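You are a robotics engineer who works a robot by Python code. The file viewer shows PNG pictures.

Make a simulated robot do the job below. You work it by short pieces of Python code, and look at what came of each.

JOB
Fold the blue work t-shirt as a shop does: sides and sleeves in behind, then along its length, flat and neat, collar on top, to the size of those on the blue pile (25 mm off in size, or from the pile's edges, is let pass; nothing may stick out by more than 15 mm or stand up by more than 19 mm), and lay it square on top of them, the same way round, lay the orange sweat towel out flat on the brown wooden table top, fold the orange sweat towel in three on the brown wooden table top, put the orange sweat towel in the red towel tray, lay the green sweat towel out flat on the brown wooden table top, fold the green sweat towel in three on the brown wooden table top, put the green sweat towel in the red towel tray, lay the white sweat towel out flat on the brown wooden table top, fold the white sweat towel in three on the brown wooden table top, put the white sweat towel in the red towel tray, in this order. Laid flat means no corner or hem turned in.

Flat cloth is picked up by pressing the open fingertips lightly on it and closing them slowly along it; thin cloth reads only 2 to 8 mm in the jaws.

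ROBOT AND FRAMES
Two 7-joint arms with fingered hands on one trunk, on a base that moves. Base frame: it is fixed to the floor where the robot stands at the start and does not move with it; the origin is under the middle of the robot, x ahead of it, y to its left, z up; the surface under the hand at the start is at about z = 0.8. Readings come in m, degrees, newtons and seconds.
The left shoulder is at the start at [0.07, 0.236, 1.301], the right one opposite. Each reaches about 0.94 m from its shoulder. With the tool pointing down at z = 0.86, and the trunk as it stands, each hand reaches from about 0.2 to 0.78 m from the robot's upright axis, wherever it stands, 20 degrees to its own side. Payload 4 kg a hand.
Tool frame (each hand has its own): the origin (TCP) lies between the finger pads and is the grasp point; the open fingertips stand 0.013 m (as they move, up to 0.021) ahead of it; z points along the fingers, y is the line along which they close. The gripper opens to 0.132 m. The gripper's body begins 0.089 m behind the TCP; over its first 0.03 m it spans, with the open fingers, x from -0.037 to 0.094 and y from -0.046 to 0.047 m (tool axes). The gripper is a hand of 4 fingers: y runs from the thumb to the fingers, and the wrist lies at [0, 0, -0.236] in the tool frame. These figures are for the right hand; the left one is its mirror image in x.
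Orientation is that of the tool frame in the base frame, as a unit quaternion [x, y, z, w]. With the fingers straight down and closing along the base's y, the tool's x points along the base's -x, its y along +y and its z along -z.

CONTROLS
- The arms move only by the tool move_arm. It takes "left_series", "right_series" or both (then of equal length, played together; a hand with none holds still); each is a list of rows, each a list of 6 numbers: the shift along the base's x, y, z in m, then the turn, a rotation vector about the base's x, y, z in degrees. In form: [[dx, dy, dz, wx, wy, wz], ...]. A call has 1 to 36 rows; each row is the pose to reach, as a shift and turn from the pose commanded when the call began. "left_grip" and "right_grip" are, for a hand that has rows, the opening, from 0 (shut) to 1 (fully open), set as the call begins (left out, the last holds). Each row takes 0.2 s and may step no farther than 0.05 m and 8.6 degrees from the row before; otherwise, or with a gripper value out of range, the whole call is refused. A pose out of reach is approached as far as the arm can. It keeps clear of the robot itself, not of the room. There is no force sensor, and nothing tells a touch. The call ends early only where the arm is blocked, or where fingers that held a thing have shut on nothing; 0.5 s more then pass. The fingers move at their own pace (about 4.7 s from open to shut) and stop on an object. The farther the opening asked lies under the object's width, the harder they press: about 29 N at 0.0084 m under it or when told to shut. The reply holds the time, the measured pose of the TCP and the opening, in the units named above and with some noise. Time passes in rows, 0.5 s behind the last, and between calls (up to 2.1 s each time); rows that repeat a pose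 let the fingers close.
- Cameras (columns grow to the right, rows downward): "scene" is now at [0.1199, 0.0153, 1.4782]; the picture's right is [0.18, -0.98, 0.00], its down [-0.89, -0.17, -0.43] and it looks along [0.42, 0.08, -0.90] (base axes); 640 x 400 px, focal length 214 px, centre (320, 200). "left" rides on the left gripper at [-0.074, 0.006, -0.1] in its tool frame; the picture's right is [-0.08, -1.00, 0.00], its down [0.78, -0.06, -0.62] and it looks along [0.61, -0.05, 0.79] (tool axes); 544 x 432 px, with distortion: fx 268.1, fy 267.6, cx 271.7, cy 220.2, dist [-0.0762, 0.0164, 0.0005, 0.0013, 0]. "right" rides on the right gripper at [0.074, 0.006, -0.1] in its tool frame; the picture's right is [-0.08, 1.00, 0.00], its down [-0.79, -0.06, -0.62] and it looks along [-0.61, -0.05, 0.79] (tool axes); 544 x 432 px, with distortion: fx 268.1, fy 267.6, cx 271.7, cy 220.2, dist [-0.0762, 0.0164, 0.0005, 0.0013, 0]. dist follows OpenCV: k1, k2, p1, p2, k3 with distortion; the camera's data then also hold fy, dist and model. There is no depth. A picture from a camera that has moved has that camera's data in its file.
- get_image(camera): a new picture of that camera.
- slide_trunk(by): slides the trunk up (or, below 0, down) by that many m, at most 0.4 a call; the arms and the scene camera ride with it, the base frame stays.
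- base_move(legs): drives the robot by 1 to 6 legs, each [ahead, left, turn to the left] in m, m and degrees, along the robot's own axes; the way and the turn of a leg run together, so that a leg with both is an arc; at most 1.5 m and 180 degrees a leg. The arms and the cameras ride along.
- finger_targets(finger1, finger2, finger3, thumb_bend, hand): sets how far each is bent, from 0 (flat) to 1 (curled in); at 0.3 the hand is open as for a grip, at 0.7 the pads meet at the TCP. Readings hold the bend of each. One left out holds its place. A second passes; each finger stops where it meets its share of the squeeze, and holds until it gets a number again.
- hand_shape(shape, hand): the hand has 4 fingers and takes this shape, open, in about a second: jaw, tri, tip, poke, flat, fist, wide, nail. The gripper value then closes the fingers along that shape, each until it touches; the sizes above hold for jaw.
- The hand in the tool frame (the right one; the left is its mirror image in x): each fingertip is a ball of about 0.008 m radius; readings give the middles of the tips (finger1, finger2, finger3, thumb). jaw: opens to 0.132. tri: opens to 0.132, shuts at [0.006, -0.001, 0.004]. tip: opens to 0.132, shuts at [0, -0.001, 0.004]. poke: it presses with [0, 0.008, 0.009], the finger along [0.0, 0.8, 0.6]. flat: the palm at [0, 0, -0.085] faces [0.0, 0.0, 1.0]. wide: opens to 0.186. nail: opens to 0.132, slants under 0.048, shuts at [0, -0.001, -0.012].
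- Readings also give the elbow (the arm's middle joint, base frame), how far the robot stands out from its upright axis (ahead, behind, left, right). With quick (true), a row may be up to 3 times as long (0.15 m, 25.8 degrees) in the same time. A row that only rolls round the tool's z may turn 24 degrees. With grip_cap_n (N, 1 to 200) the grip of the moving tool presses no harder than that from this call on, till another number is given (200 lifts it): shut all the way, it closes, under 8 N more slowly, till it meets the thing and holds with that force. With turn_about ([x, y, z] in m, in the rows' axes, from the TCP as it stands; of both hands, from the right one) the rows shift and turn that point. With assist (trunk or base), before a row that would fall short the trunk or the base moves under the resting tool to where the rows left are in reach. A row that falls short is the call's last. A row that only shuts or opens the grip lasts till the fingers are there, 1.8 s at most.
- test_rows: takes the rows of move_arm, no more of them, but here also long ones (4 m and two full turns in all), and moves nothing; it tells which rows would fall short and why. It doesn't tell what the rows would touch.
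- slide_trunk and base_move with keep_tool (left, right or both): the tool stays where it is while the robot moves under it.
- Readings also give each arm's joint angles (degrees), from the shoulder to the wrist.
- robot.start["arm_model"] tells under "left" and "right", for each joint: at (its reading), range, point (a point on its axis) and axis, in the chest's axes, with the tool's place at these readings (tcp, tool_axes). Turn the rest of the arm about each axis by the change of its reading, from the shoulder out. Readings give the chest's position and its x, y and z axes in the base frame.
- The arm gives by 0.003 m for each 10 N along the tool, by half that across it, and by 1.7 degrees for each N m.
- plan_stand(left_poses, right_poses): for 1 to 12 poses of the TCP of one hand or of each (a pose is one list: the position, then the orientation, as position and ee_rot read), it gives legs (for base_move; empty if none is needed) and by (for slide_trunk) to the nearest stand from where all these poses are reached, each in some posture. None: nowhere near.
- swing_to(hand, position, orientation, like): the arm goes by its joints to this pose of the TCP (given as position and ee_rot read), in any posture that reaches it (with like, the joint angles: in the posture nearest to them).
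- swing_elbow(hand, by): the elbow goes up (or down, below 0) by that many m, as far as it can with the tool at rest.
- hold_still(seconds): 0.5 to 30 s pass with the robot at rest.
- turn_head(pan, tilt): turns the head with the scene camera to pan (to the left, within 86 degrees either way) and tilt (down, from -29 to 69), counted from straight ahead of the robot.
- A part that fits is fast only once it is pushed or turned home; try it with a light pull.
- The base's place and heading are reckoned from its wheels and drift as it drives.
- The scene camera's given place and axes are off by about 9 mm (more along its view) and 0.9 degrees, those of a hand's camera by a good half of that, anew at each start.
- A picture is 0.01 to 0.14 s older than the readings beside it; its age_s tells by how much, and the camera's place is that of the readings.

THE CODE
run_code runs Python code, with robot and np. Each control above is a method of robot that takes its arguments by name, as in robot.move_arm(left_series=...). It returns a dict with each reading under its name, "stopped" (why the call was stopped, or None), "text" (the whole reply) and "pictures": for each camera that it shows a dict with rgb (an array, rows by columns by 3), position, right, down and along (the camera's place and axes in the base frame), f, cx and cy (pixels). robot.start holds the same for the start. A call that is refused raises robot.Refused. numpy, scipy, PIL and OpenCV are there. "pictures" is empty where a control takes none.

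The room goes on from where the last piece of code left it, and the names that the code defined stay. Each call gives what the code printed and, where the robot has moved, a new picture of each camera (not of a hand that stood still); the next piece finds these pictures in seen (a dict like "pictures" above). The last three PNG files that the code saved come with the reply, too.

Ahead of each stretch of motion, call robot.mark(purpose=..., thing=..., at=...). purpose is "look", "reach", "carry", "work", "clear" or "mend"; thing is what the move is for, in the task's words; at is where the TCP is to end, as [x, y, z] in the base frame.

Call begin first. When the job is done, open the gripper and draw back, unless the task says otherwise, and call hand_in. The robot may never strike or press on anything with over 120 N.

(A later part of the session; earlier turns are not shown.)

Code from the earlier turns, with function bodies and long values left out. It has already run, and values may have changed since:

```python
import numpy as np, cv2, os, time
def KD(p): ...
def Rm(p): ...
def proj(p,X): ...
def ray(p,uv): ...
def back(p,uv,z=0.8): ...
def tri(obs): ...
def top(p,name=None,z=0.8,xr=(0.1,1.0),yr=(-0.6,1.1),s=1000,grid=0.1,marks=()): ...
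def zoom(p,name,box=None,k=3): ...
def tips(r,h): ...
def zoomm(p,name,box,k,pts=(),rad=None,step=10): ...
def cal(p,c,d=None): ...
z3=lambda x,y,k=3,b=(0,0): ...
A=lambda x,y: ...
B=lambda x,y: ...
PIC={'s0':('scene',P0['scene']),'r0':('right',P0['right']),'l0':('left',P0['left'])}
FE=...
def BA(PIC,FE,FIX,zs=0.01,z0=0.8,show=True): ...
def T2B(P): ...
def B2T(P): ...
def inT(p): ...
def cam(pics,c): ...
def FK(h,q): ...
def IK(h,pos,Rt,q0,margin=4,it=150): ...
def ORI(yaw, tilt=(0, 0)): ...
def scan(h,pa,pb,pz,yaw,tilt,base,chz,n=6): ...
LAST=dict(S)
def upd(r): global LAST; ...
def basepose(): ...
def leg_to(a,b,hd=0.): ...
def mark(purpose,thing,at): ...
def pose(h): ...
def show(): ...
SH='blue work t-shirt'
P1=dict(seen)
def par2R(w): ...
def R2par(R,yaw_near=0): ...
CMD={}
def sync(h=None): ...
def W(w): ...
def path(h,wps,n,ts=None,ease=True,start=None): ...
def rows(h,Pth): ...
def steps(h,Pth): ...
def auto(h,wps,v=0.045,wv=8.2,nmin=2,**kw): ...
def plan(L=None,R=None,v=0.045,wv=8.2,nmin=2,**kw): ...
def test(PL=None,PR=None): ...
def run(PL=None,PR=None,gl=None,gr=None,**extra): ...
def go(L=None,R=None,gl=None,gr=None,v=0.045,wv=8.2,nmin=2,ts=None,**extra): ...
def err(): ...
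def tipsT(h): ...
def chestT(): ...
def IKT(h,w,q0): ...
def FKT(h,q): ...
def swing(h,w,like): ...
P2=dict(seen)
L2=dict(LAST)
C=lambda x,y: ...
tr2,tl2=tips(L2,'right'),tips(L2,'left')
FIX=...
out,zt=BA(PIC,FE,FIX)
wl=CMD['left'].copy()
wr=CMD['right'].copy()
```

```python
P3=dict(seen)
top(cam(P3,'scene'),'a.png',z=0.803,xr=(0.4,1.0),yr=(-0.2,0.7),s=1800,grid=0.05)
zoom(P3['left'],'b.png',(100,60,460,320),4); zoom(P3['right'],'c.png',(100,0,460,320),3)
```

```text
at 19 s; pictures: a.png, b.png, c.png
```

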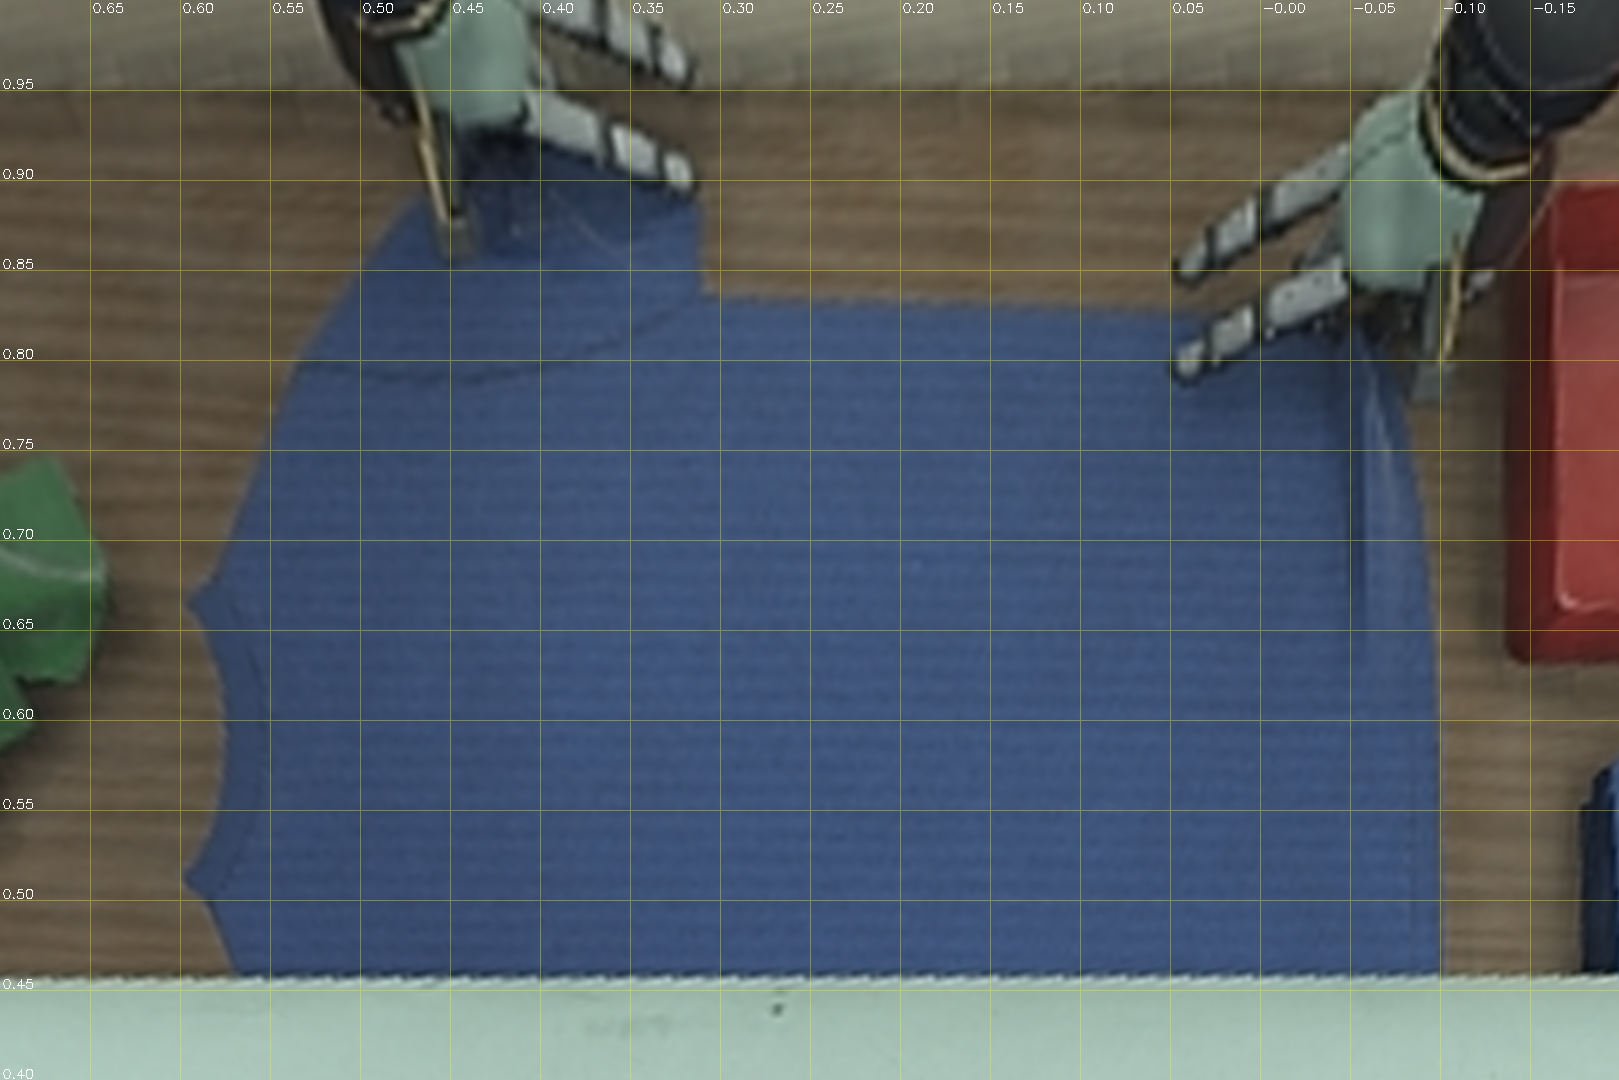

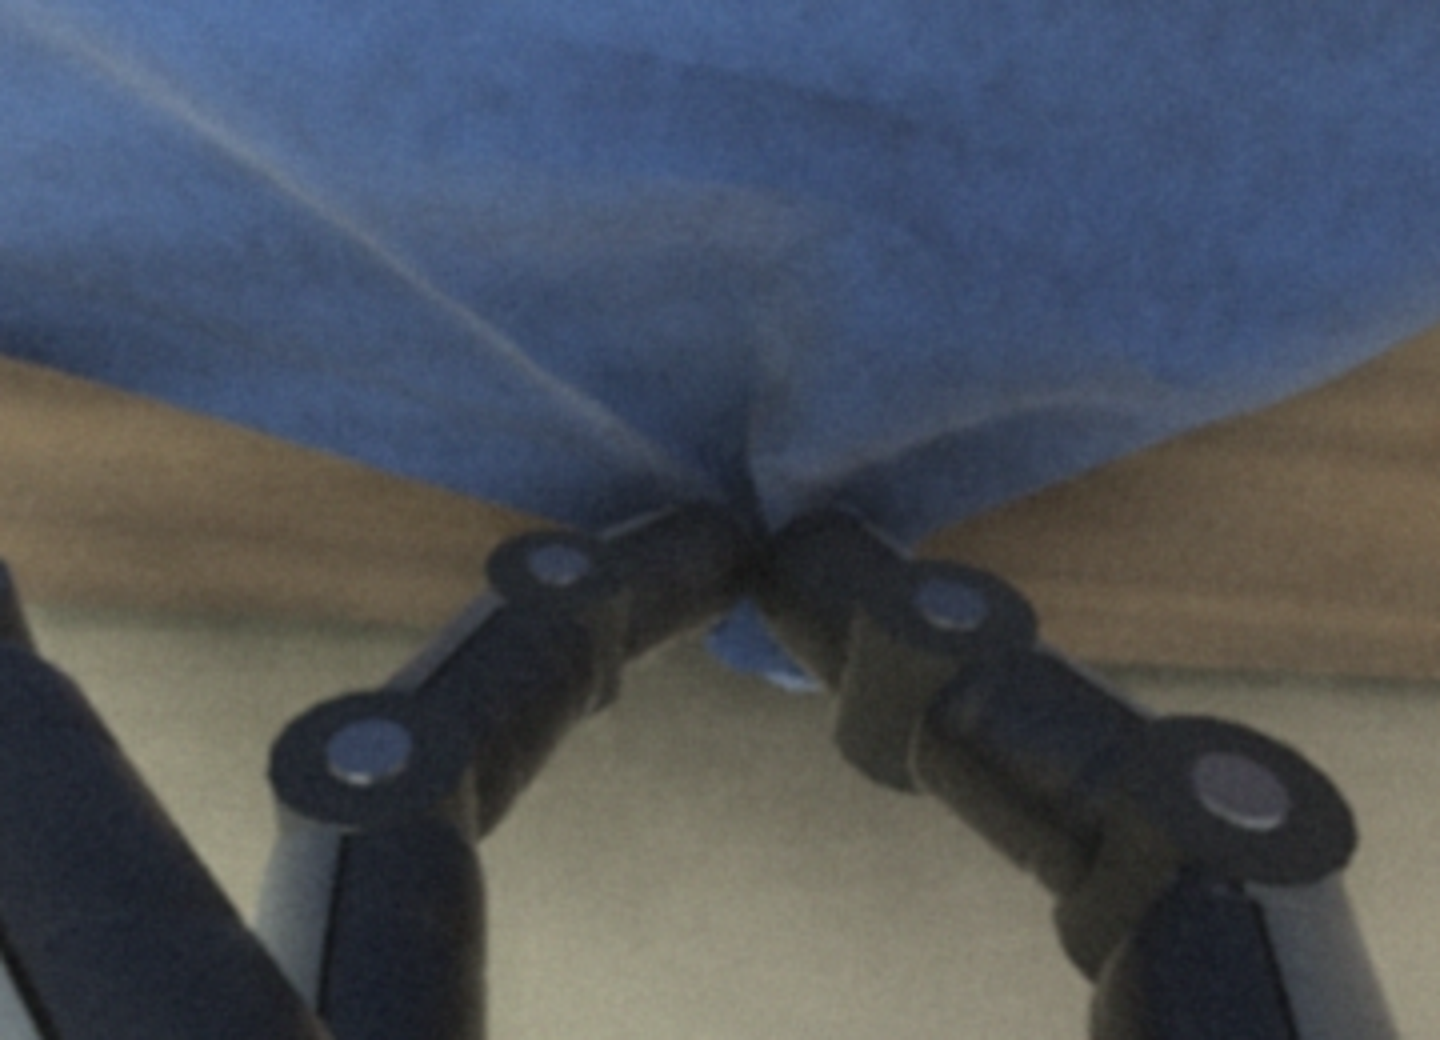

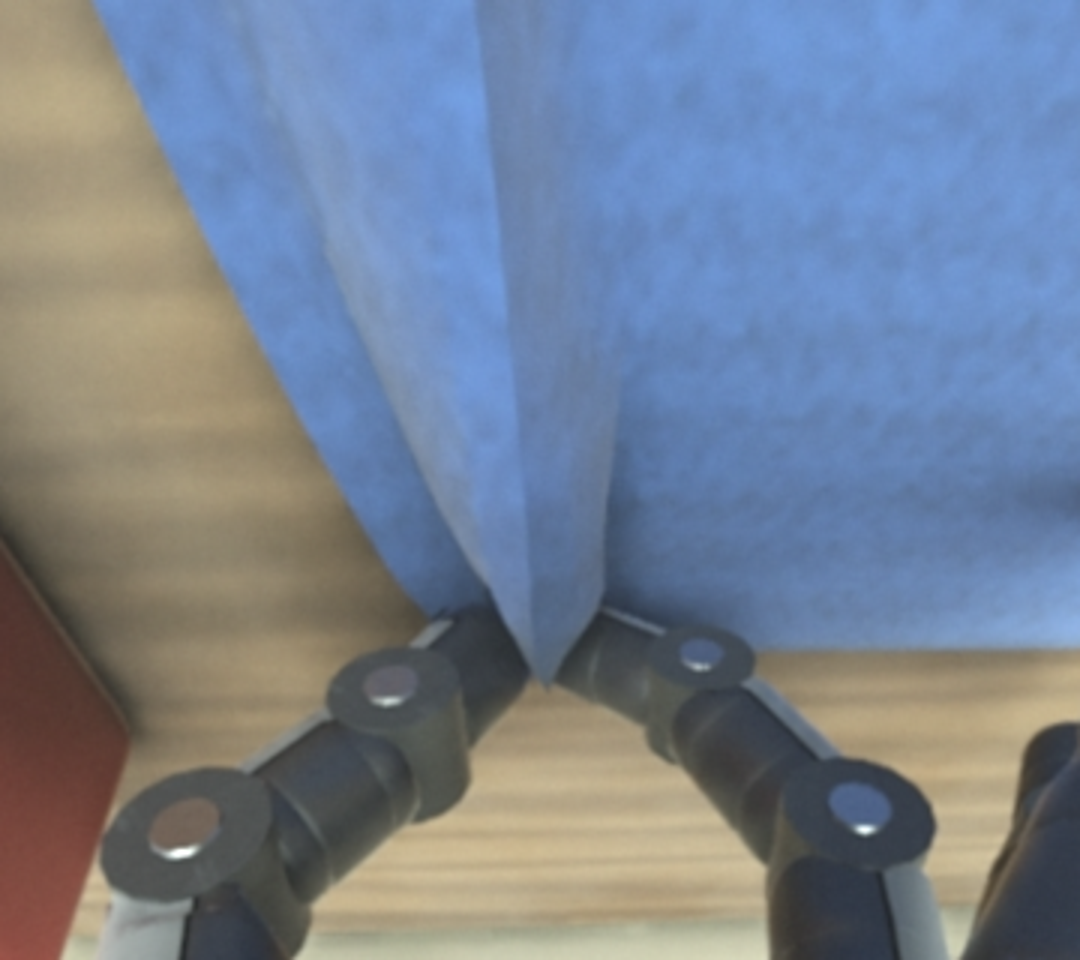

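```python
def arc(p0,p1,hz,n,u0=0.,u1=1.,zb=None):
    p0=W(p0);p1=W(p1); u=u0+(u1-u0)*np.arange(1,n+1)/n
    s=(1-np.cos(np.pi*u))/2
    P=p0+(p1-p0)*s[:,None]; P[:,3:]=p0[3:]+(p1-p0)[3:]*u[:,None]; P[:,2]+=hz*np.sin(np.pi*u)
    return P
L0=[0.912,0.416,0.816,180,23,0]; L1=[0.535,0.410,0.832,180,8,0]
R0=[0.811,-0.052,0.819,0,12,0]; R1=[0.620,-0.042,0.829,0,10,0]
test(arc(L0,L1,0.145,24),arc(R0,R1,0.072,24))
run(arc(L0,L1,0.145,11,0,0.45),arc(R0,R1,0.072,11,0,0.45))
err()
```

```text
24 rows: every row is in reach
left fingertips at the last pose, as now bent (base frame): [[0.429, 0.418, 0.837], [0.433, 0.511, 0.825], [0.473, 0.428, 0.844], [0.429, 0.527, 0.828]]
right fingertips at the last pose, as now bent (base frame): [[0.569, 0.181, 0.83], [0.611, 0.106, 0.825], [0.613, 0.191, 0.838], [0.615, 0.088, 0.827]]
left meas-cmd mm [-0.1  0.3  0.7] deg [-0.1 -0.3 -0.1] w 0.0 bend [0.23, 0.7, 0.27, 0.7]
right meas-cmd mm [-1.6 -0.6 -0. ] deg [0.  0.1 0.1] w 0.0 bend [0.27, 0.69, 0.27, 0.7]
at 22 s; pictures: scene, right, left
```

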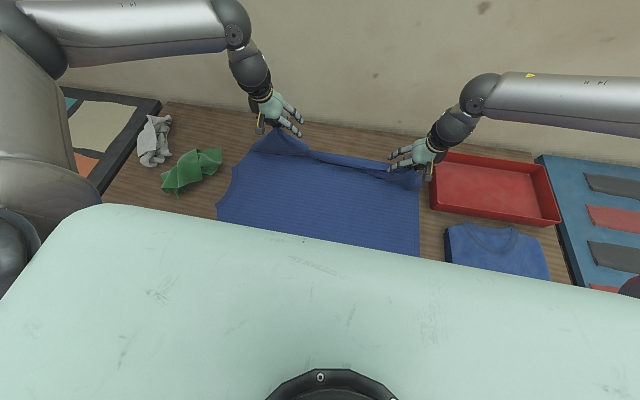

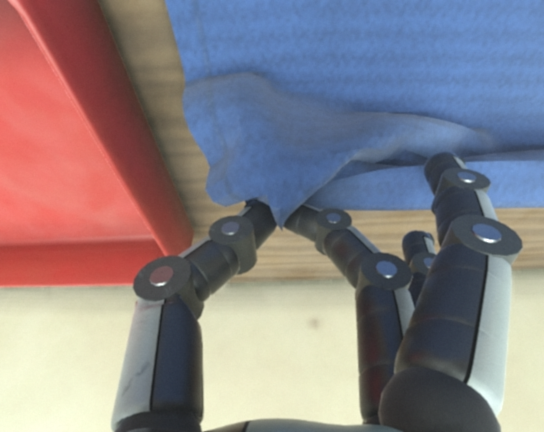

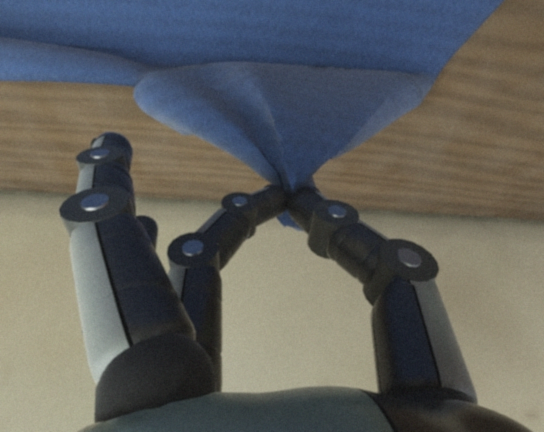

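```python
P4=dict(seen)
zoom(P4['scene'],'a.png',(200,90,460,260),6)
zoom(P4['right'],'b.png',None,2); zoom(P4['left'],'c.png',None,2)
print(CMD, LAST['left_fingertips'],LAST['right_fingertips'])
```

```text
{'left': array([  0.7529879 ,   0.4134693 ,   0.96596333, 180.        ,
        16.25      ,   0.        ]), 'right': array([ 0.73043949, -0.04778217,  0.89433139,  0.        , 11.1       ,
        0.        ])} [[-0.023, 0.0814, 0.0026], [-0.0001, 0.0077, 0.0074], [0.0228, 0.0765, 0.004], [0.0, -0.0071, 0.0038]] [[0.0231, 0.0768, 0.0043], [0.0002, 0.0102, 0.0048], [-0.0231, 0.078, 0.0042], [0.0004, -0.0078, 0.0027]]
at 22 s; pictures: a.png, b.png, c.png
```

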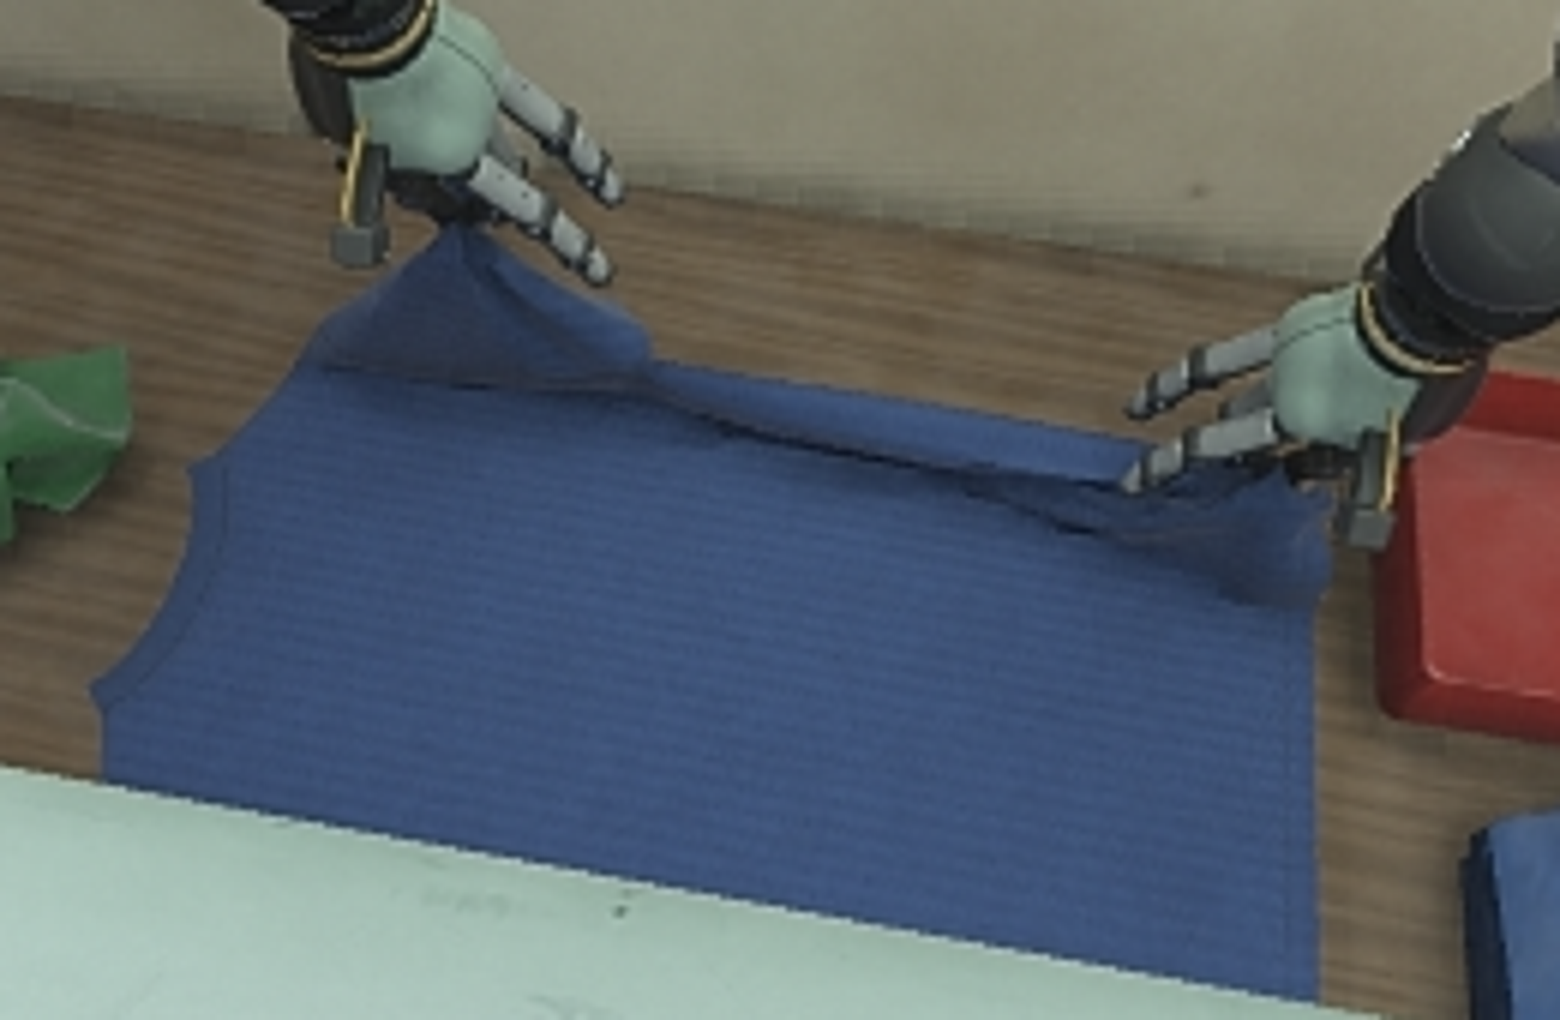

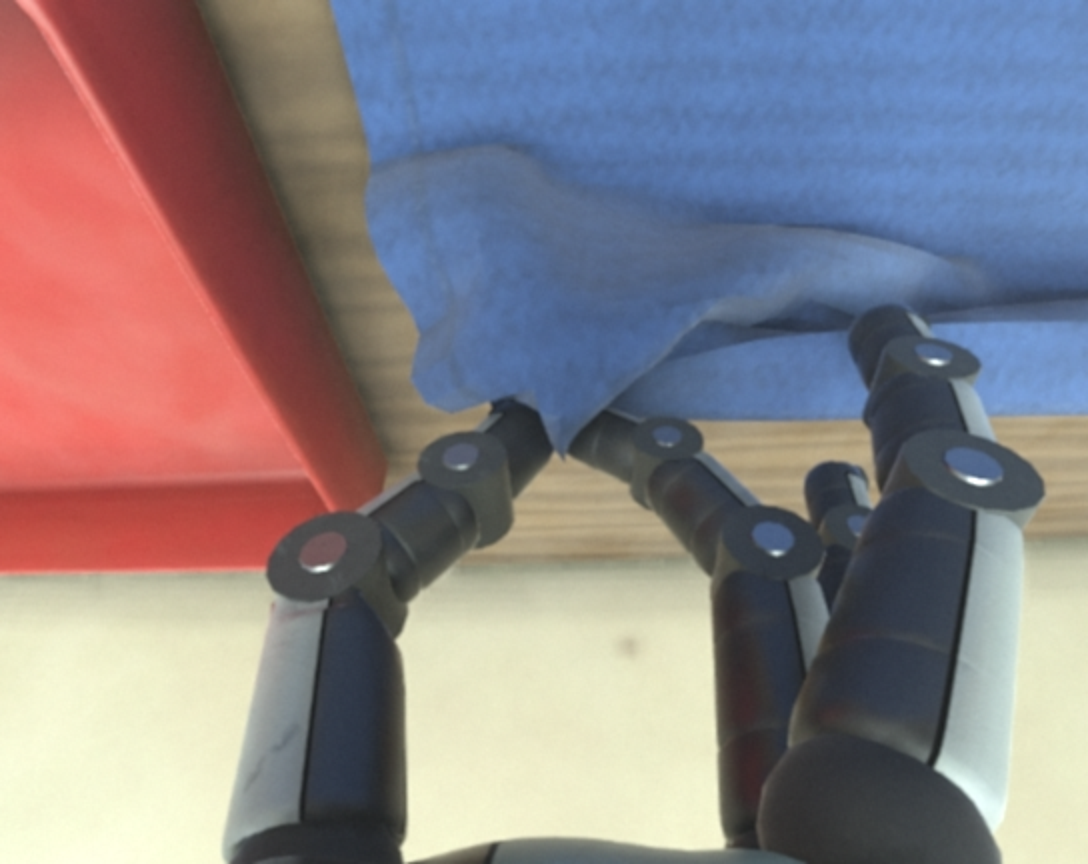

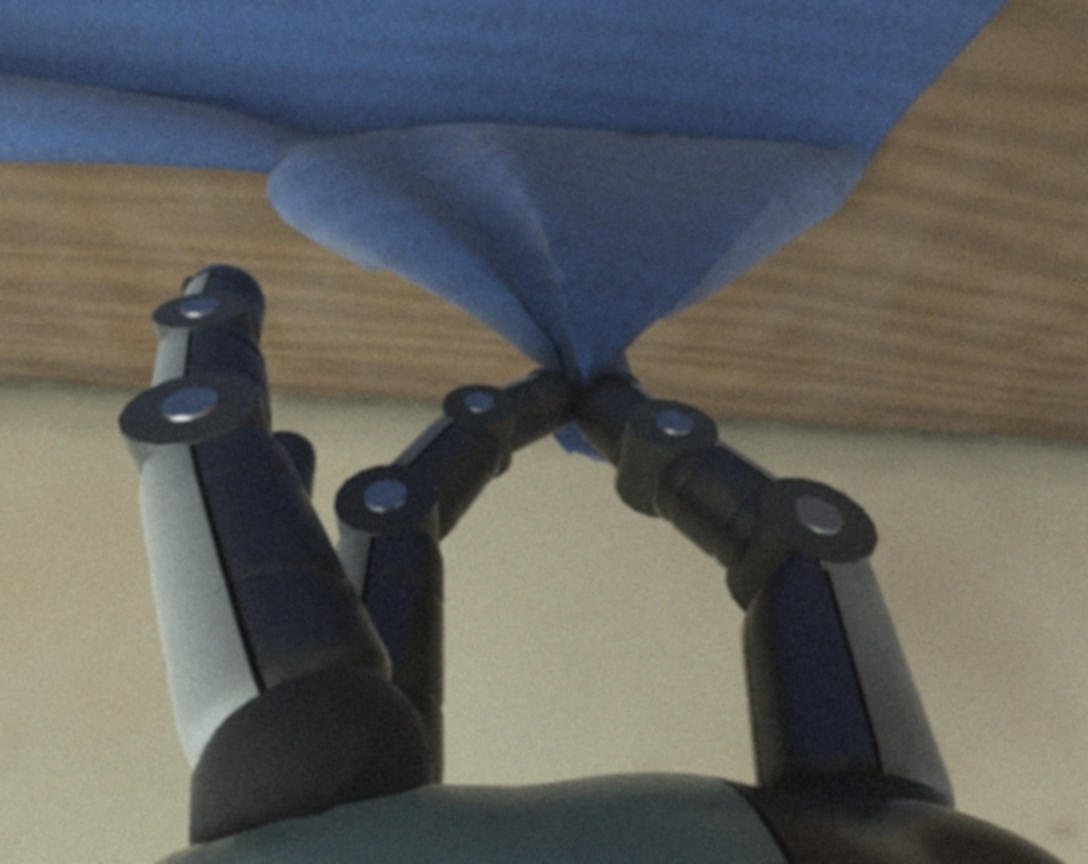

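```python
def hit(p1,uv,p2,uva,uvb):
    d=ray(p1,[uv])[0]; e=ray(p2,[uva,uvb]); n=np.cross(e[0],e[1])
    t=((p2['position']-p1['position'])@n)/(d@n); return p1['position']+t*d
s4,r4,l4=cam(P4,'scene'),cam(P4,'right'),cam(P4,'left')
Z=lambda x,y:z3(x,y,6,(200,90))
for uv in(Z(680,361),Z(800,381),Z(950,405),Z(1100,433)):
    print(np.round(hit(s4,uv,r4,(330,209),(540,207)),3),np.round(hit(s4,uv,l4,(0,81),(130,85)),3))
```

```text
[0.738 0.293 0.889] [0.744 0.294 0.882]
[0.742 0.224 0.883] [0.749 0.224 0.874]
[0.749 0.136 0.873] [0.755 0.135 0.866]
[0.746 0.049 0.873] [0.767 0.043 0.845]
at 22 s; pictures: none, as the robot has not moved
```

```python
L1=[0.535,0.414,0.830,180,0,0]; R1=[0.619,-0.049,0.828,0,0,0]
PL=arc(L0,L1,0.158,14,0.45,1); PR=arc(R0,R1,0.084,14,0.45,1)
PL[:,4]=np.linspace(15,0,14); PR[:,4]=np.linspace(10,0,14)
run(PL,PR); err()
P5=dict(seen)
```

```text
left meas-cmd mm [-0.1 -0.1  0. ] deg [-0.1 -0.1  0.1] w 0.0 bend [0.23, 0.7, 0.27, 0.7]
right meas-cmd mm [-0.8 -0.6  0.5] deg [-0.1  0.   0.1] w 0.0 bend [0.27, 0.69, 0.27, 0.7]
at 27 s; pictures: scene, right, left
```

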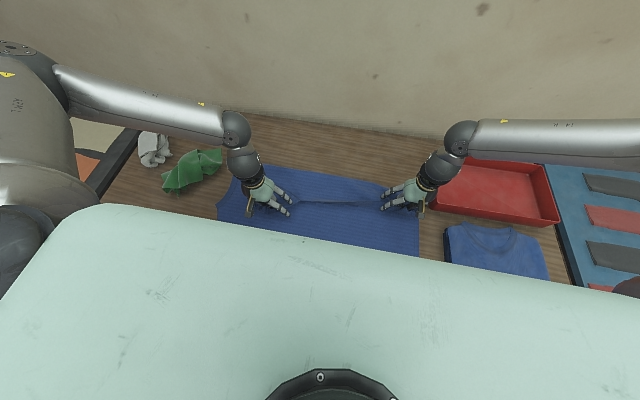

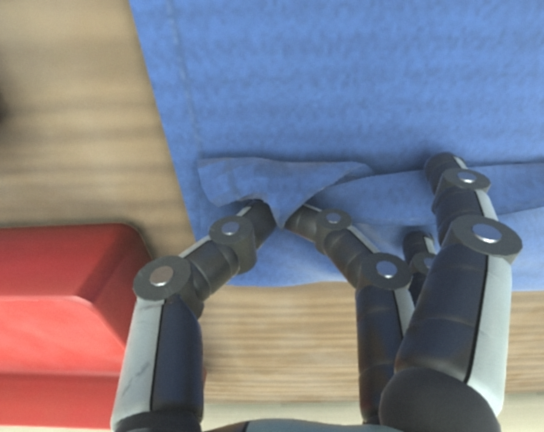

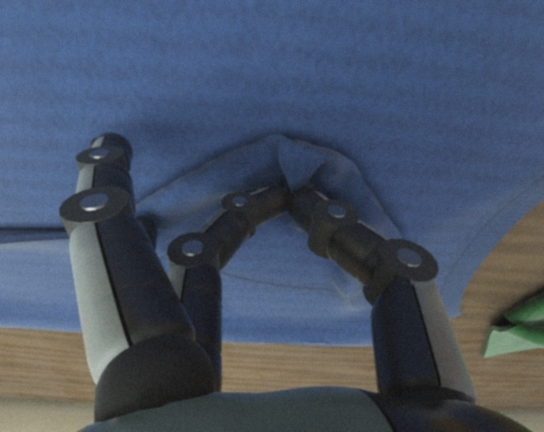

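```python
P5=dict(seen)
top(cam(P5,'scene'),'a.png',z=0.807,xr=(0.4,0.9),yr=(-0.2,0.7),s=1800,grid=0.05)
zoom(P5['left'],'b.png',None,2); zoom(P5['right'],'c.png',None,2)
```

```text
at 27 s; pictures: a.png, b.png, c.png
```

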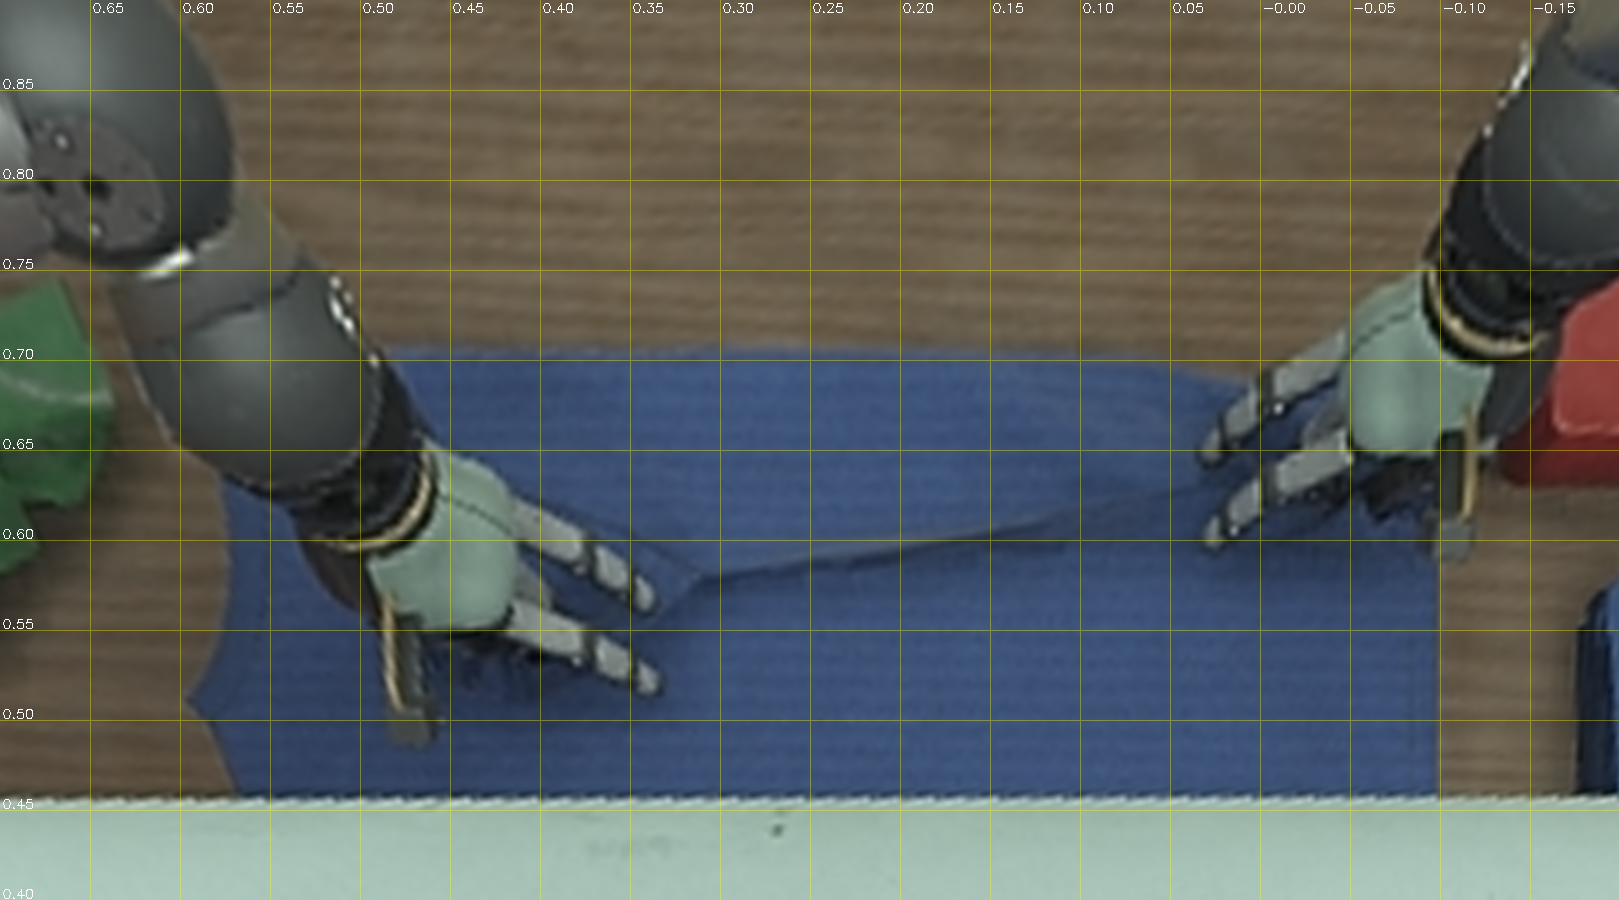

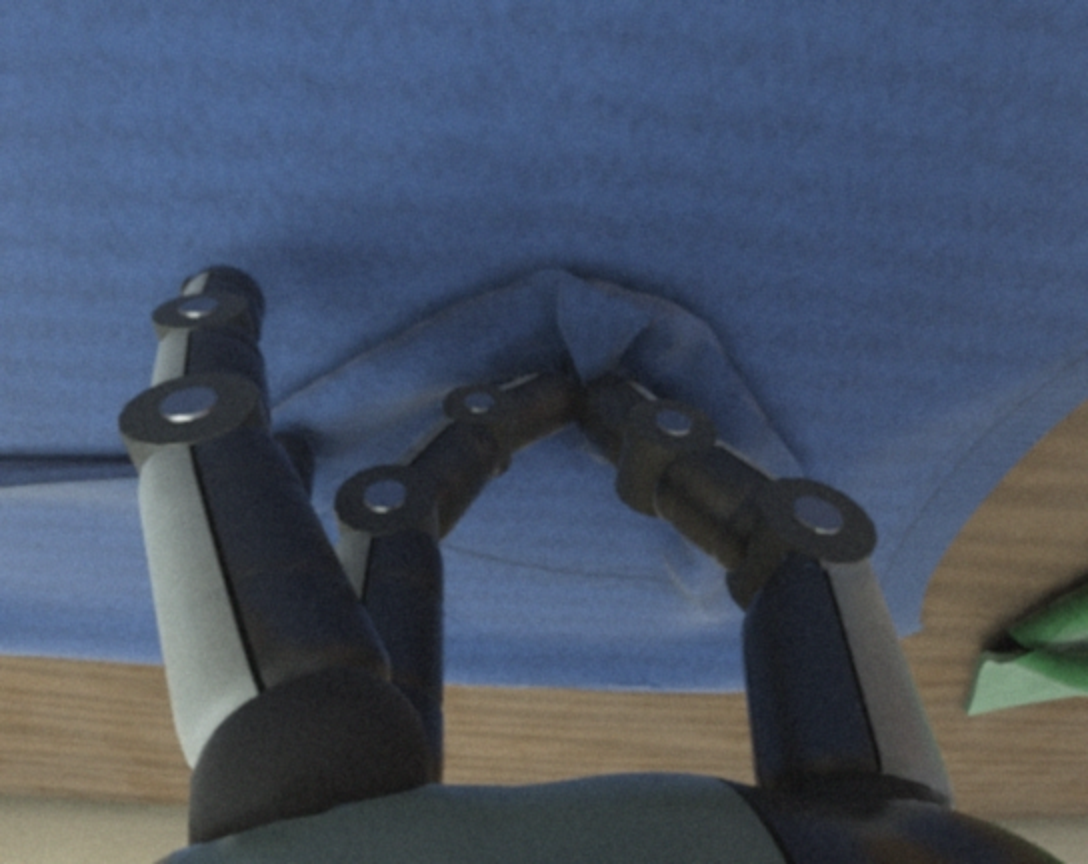

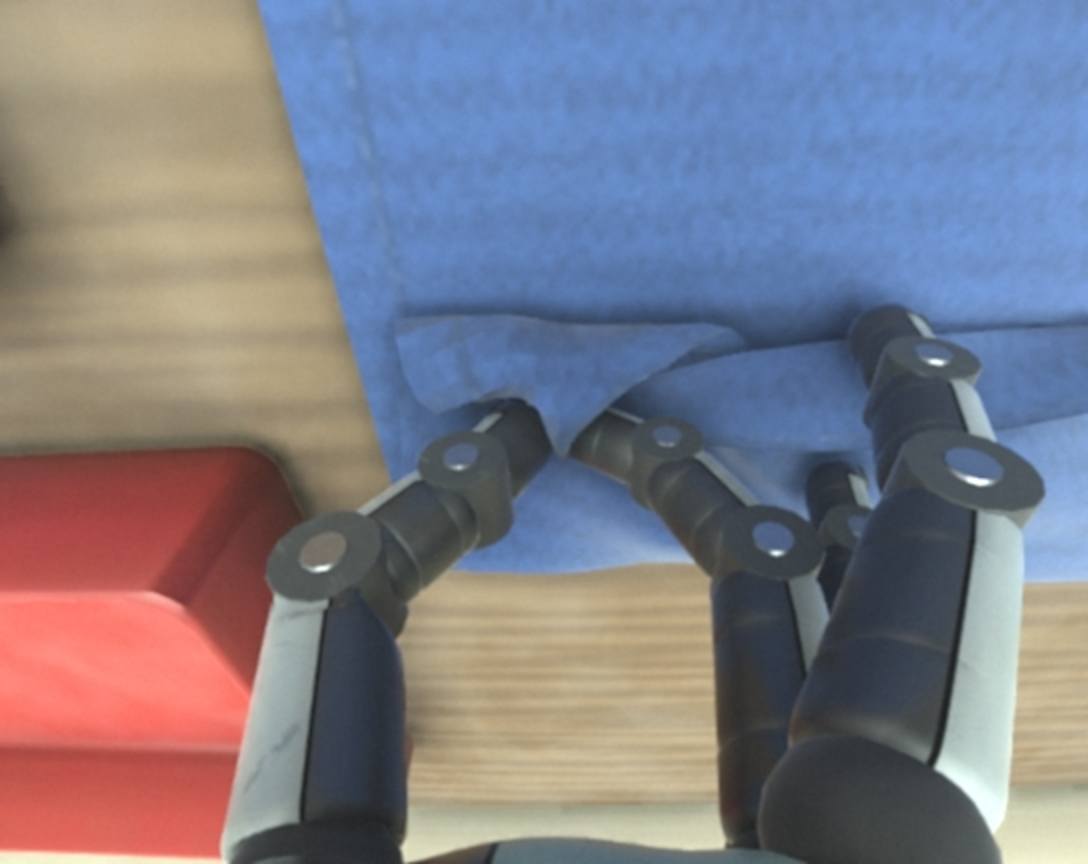

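```python
mark('work',SH,[0.56,0.416,0.84])
Lw=[[0.585,0.416,0.895,180,12,0],[0.665,0.416,0.945,180,28,0],[0.605,0.416,0.89,180,38,0],[0.558,0.416,0.84,180,40,0]]
Rw=[[0.655,-0.05,0.862,0,12,0],[0.705,-0.05,0.885,0,28,0],[0.675,-0.05,0.865,0,38,0],[0.652,-0.05,0.84,0,40,0]]
ts=[0.25,0.5,0.77,1]
PL=path('left',Lw,18,ts=ts); PR=path('right',Rw,18,ts=ts); print(steps('left',PL),steps('right',PR))
r=test(PL,PR)
if 'every row' in r['text']:
    run(PL,PR); err()
```

```text
(np.float64(0.03227550499835408), np.float64(4.595573281032364)) (np.float64(0.018838510035804258), np.float64(4.595573281032364))
18 rows: every row is in reach
left fingertips at the last pose, as now bent (base frame): [[0.454, 0.447, 0.823], [0.458, 0.523, 0.835], [0.488, 0.459, 0.852], [0.452, 0.538, 0.837]]
right fingertips at the last pose, as now bent (base frame): [[0.614, 0.167, 0.823], [0.647, 0.106, 0.837], [0.648, 0.175, 0.852], [0.649, 0.088, 0.838]]
left meas-cmd mm [-0.   0.2  0.2] deg [-0.1  0.1  0.1] w 0.0 bend [0.23, 0.7, 0.27, 0.7]
right meas-cmd mm [-1.9 -1.   0.8] deg [ 0.1 -0.   0. ] w 0.0 bend [0.27, 0.69, 0.27, 0.7]
at 32 s; pictures: scene, right, left
```

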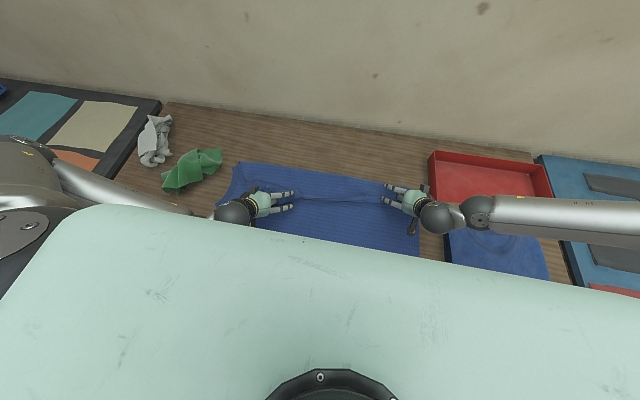

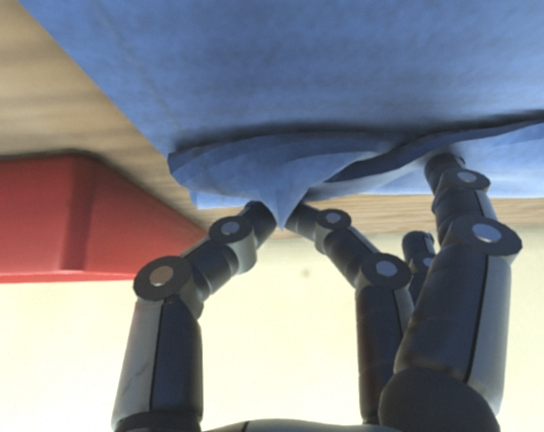

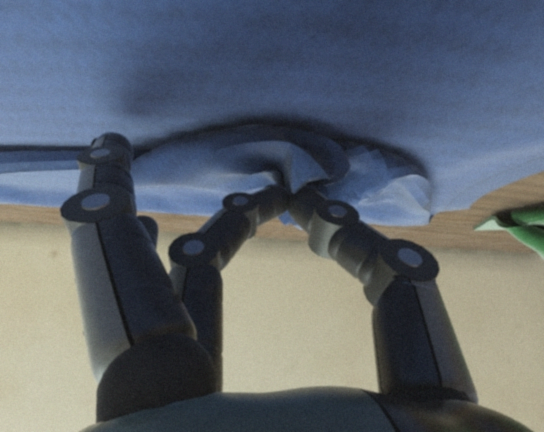

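```python
def look(pics=None,xr=(0.4,0.9),yr=(-0.2,0.7),s=1800,z=0.807,hands=True):
    pics=pics or seen
    top(cam(pics,'scene'),'a.png',z=z,xr=xr,yr=yr,s=s,grid=0.05)
P6=dict(seen); look(); zoom(P6['left'],'b.png',None,2); zoom(P6['right'],'c.png',None,2)
```

```text
at 32 s; pictures: a.png, b.png, c.png
```

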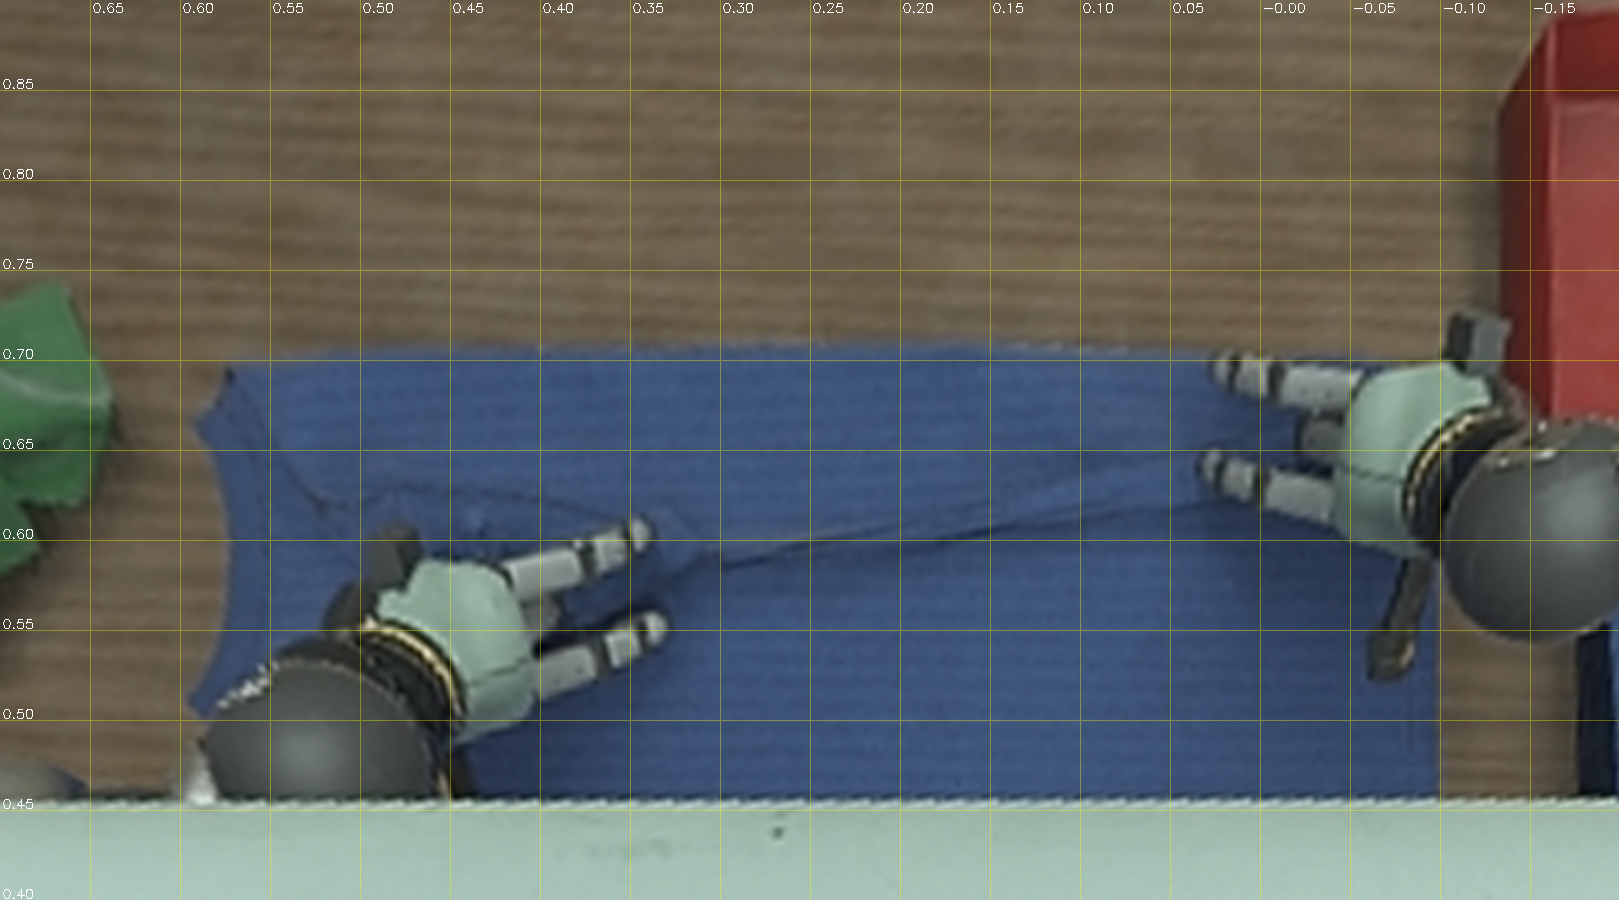

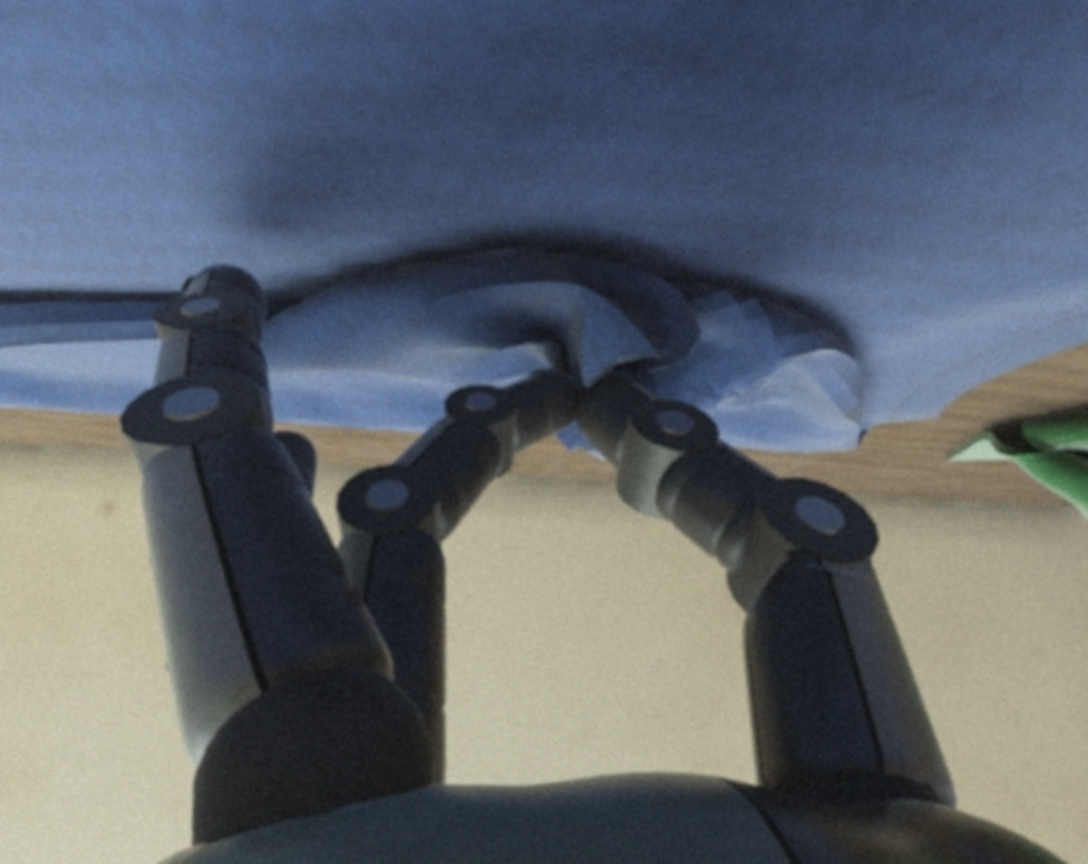

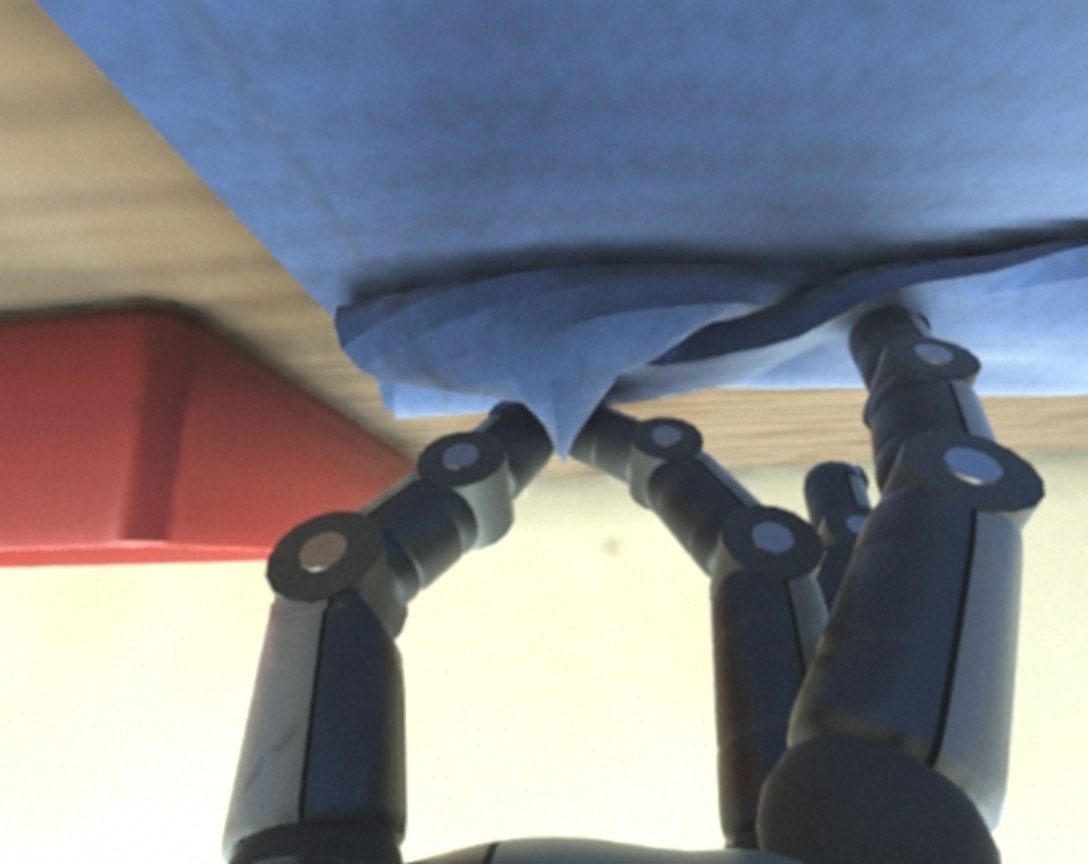

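```python
mark('clear',SH,[0.48,0.416,0.93])
Lw=[[0.556,0.416,0.84,180,40,0],[0.51,0.416,0.846,180,36,0],[0.48,0.42,0.93,180,15,0]]
Rw=[[0.650,-0.05,0.84,0,40,0],[0.60,-0.05,0.846,0,36,0],[0.56,-0.05,0.93,0,15,0]]
ts=[0.22,0.6,1]
PL=path('left',Lw,13,ts=ts,ease=False); PR=path('right',Rw,13,ts=ts,ease=False); print(steps('left',PL),steps('right',PR))
run(PL,PR,gl=0.04,gr=0.04); err()
```

```text
(np.float64(0.02374645083744778), np.float64(5.537562093258332)) (np.float64(0.024260349301631366), np.float64(5.537562093258332))
left meas-cmd mm [ 20.8  -2.9 -71.3] deg [  0.1 -17.4  -0. ] w 0.0409 bend [0.01, 0.58, 0.01, 0.58]
right meas-cmd mm [ 20.5  -0.4 -62. ] deg [  0.  -14.8  -0.1] w 0.0403 bend [0.01, 0.58, 0.01, 0.58]
at 35 s; pictures: scene, right, left
```

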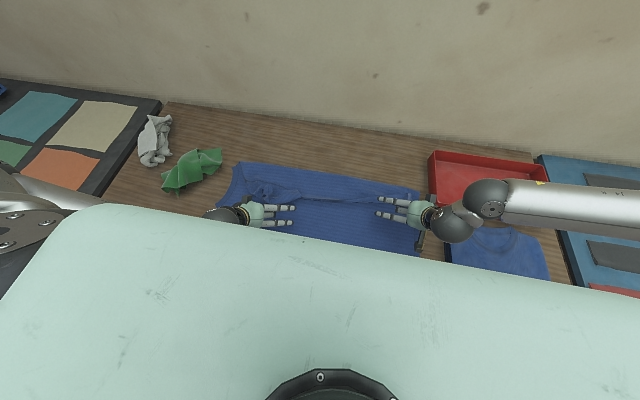

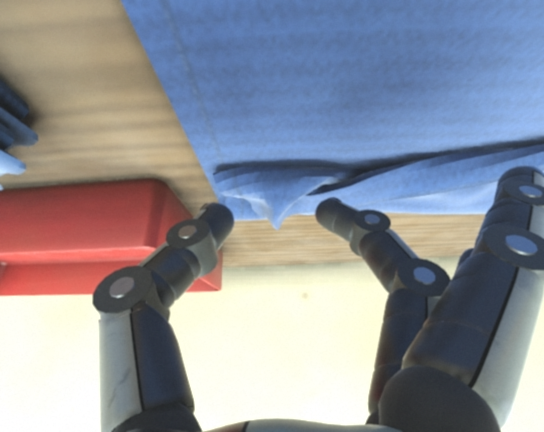

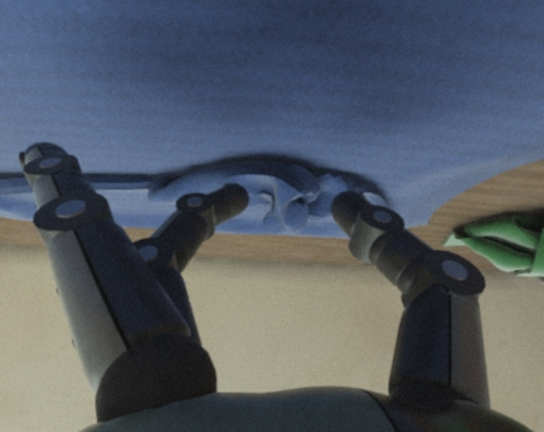

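```python
P7=dict(seen); look(); zoom(P7['left'],'b.png',None,2); zoom(P7['right'],'c.png',None,2)
```

```text
at 35 s; pictures: a.png, b.png, c.png
```

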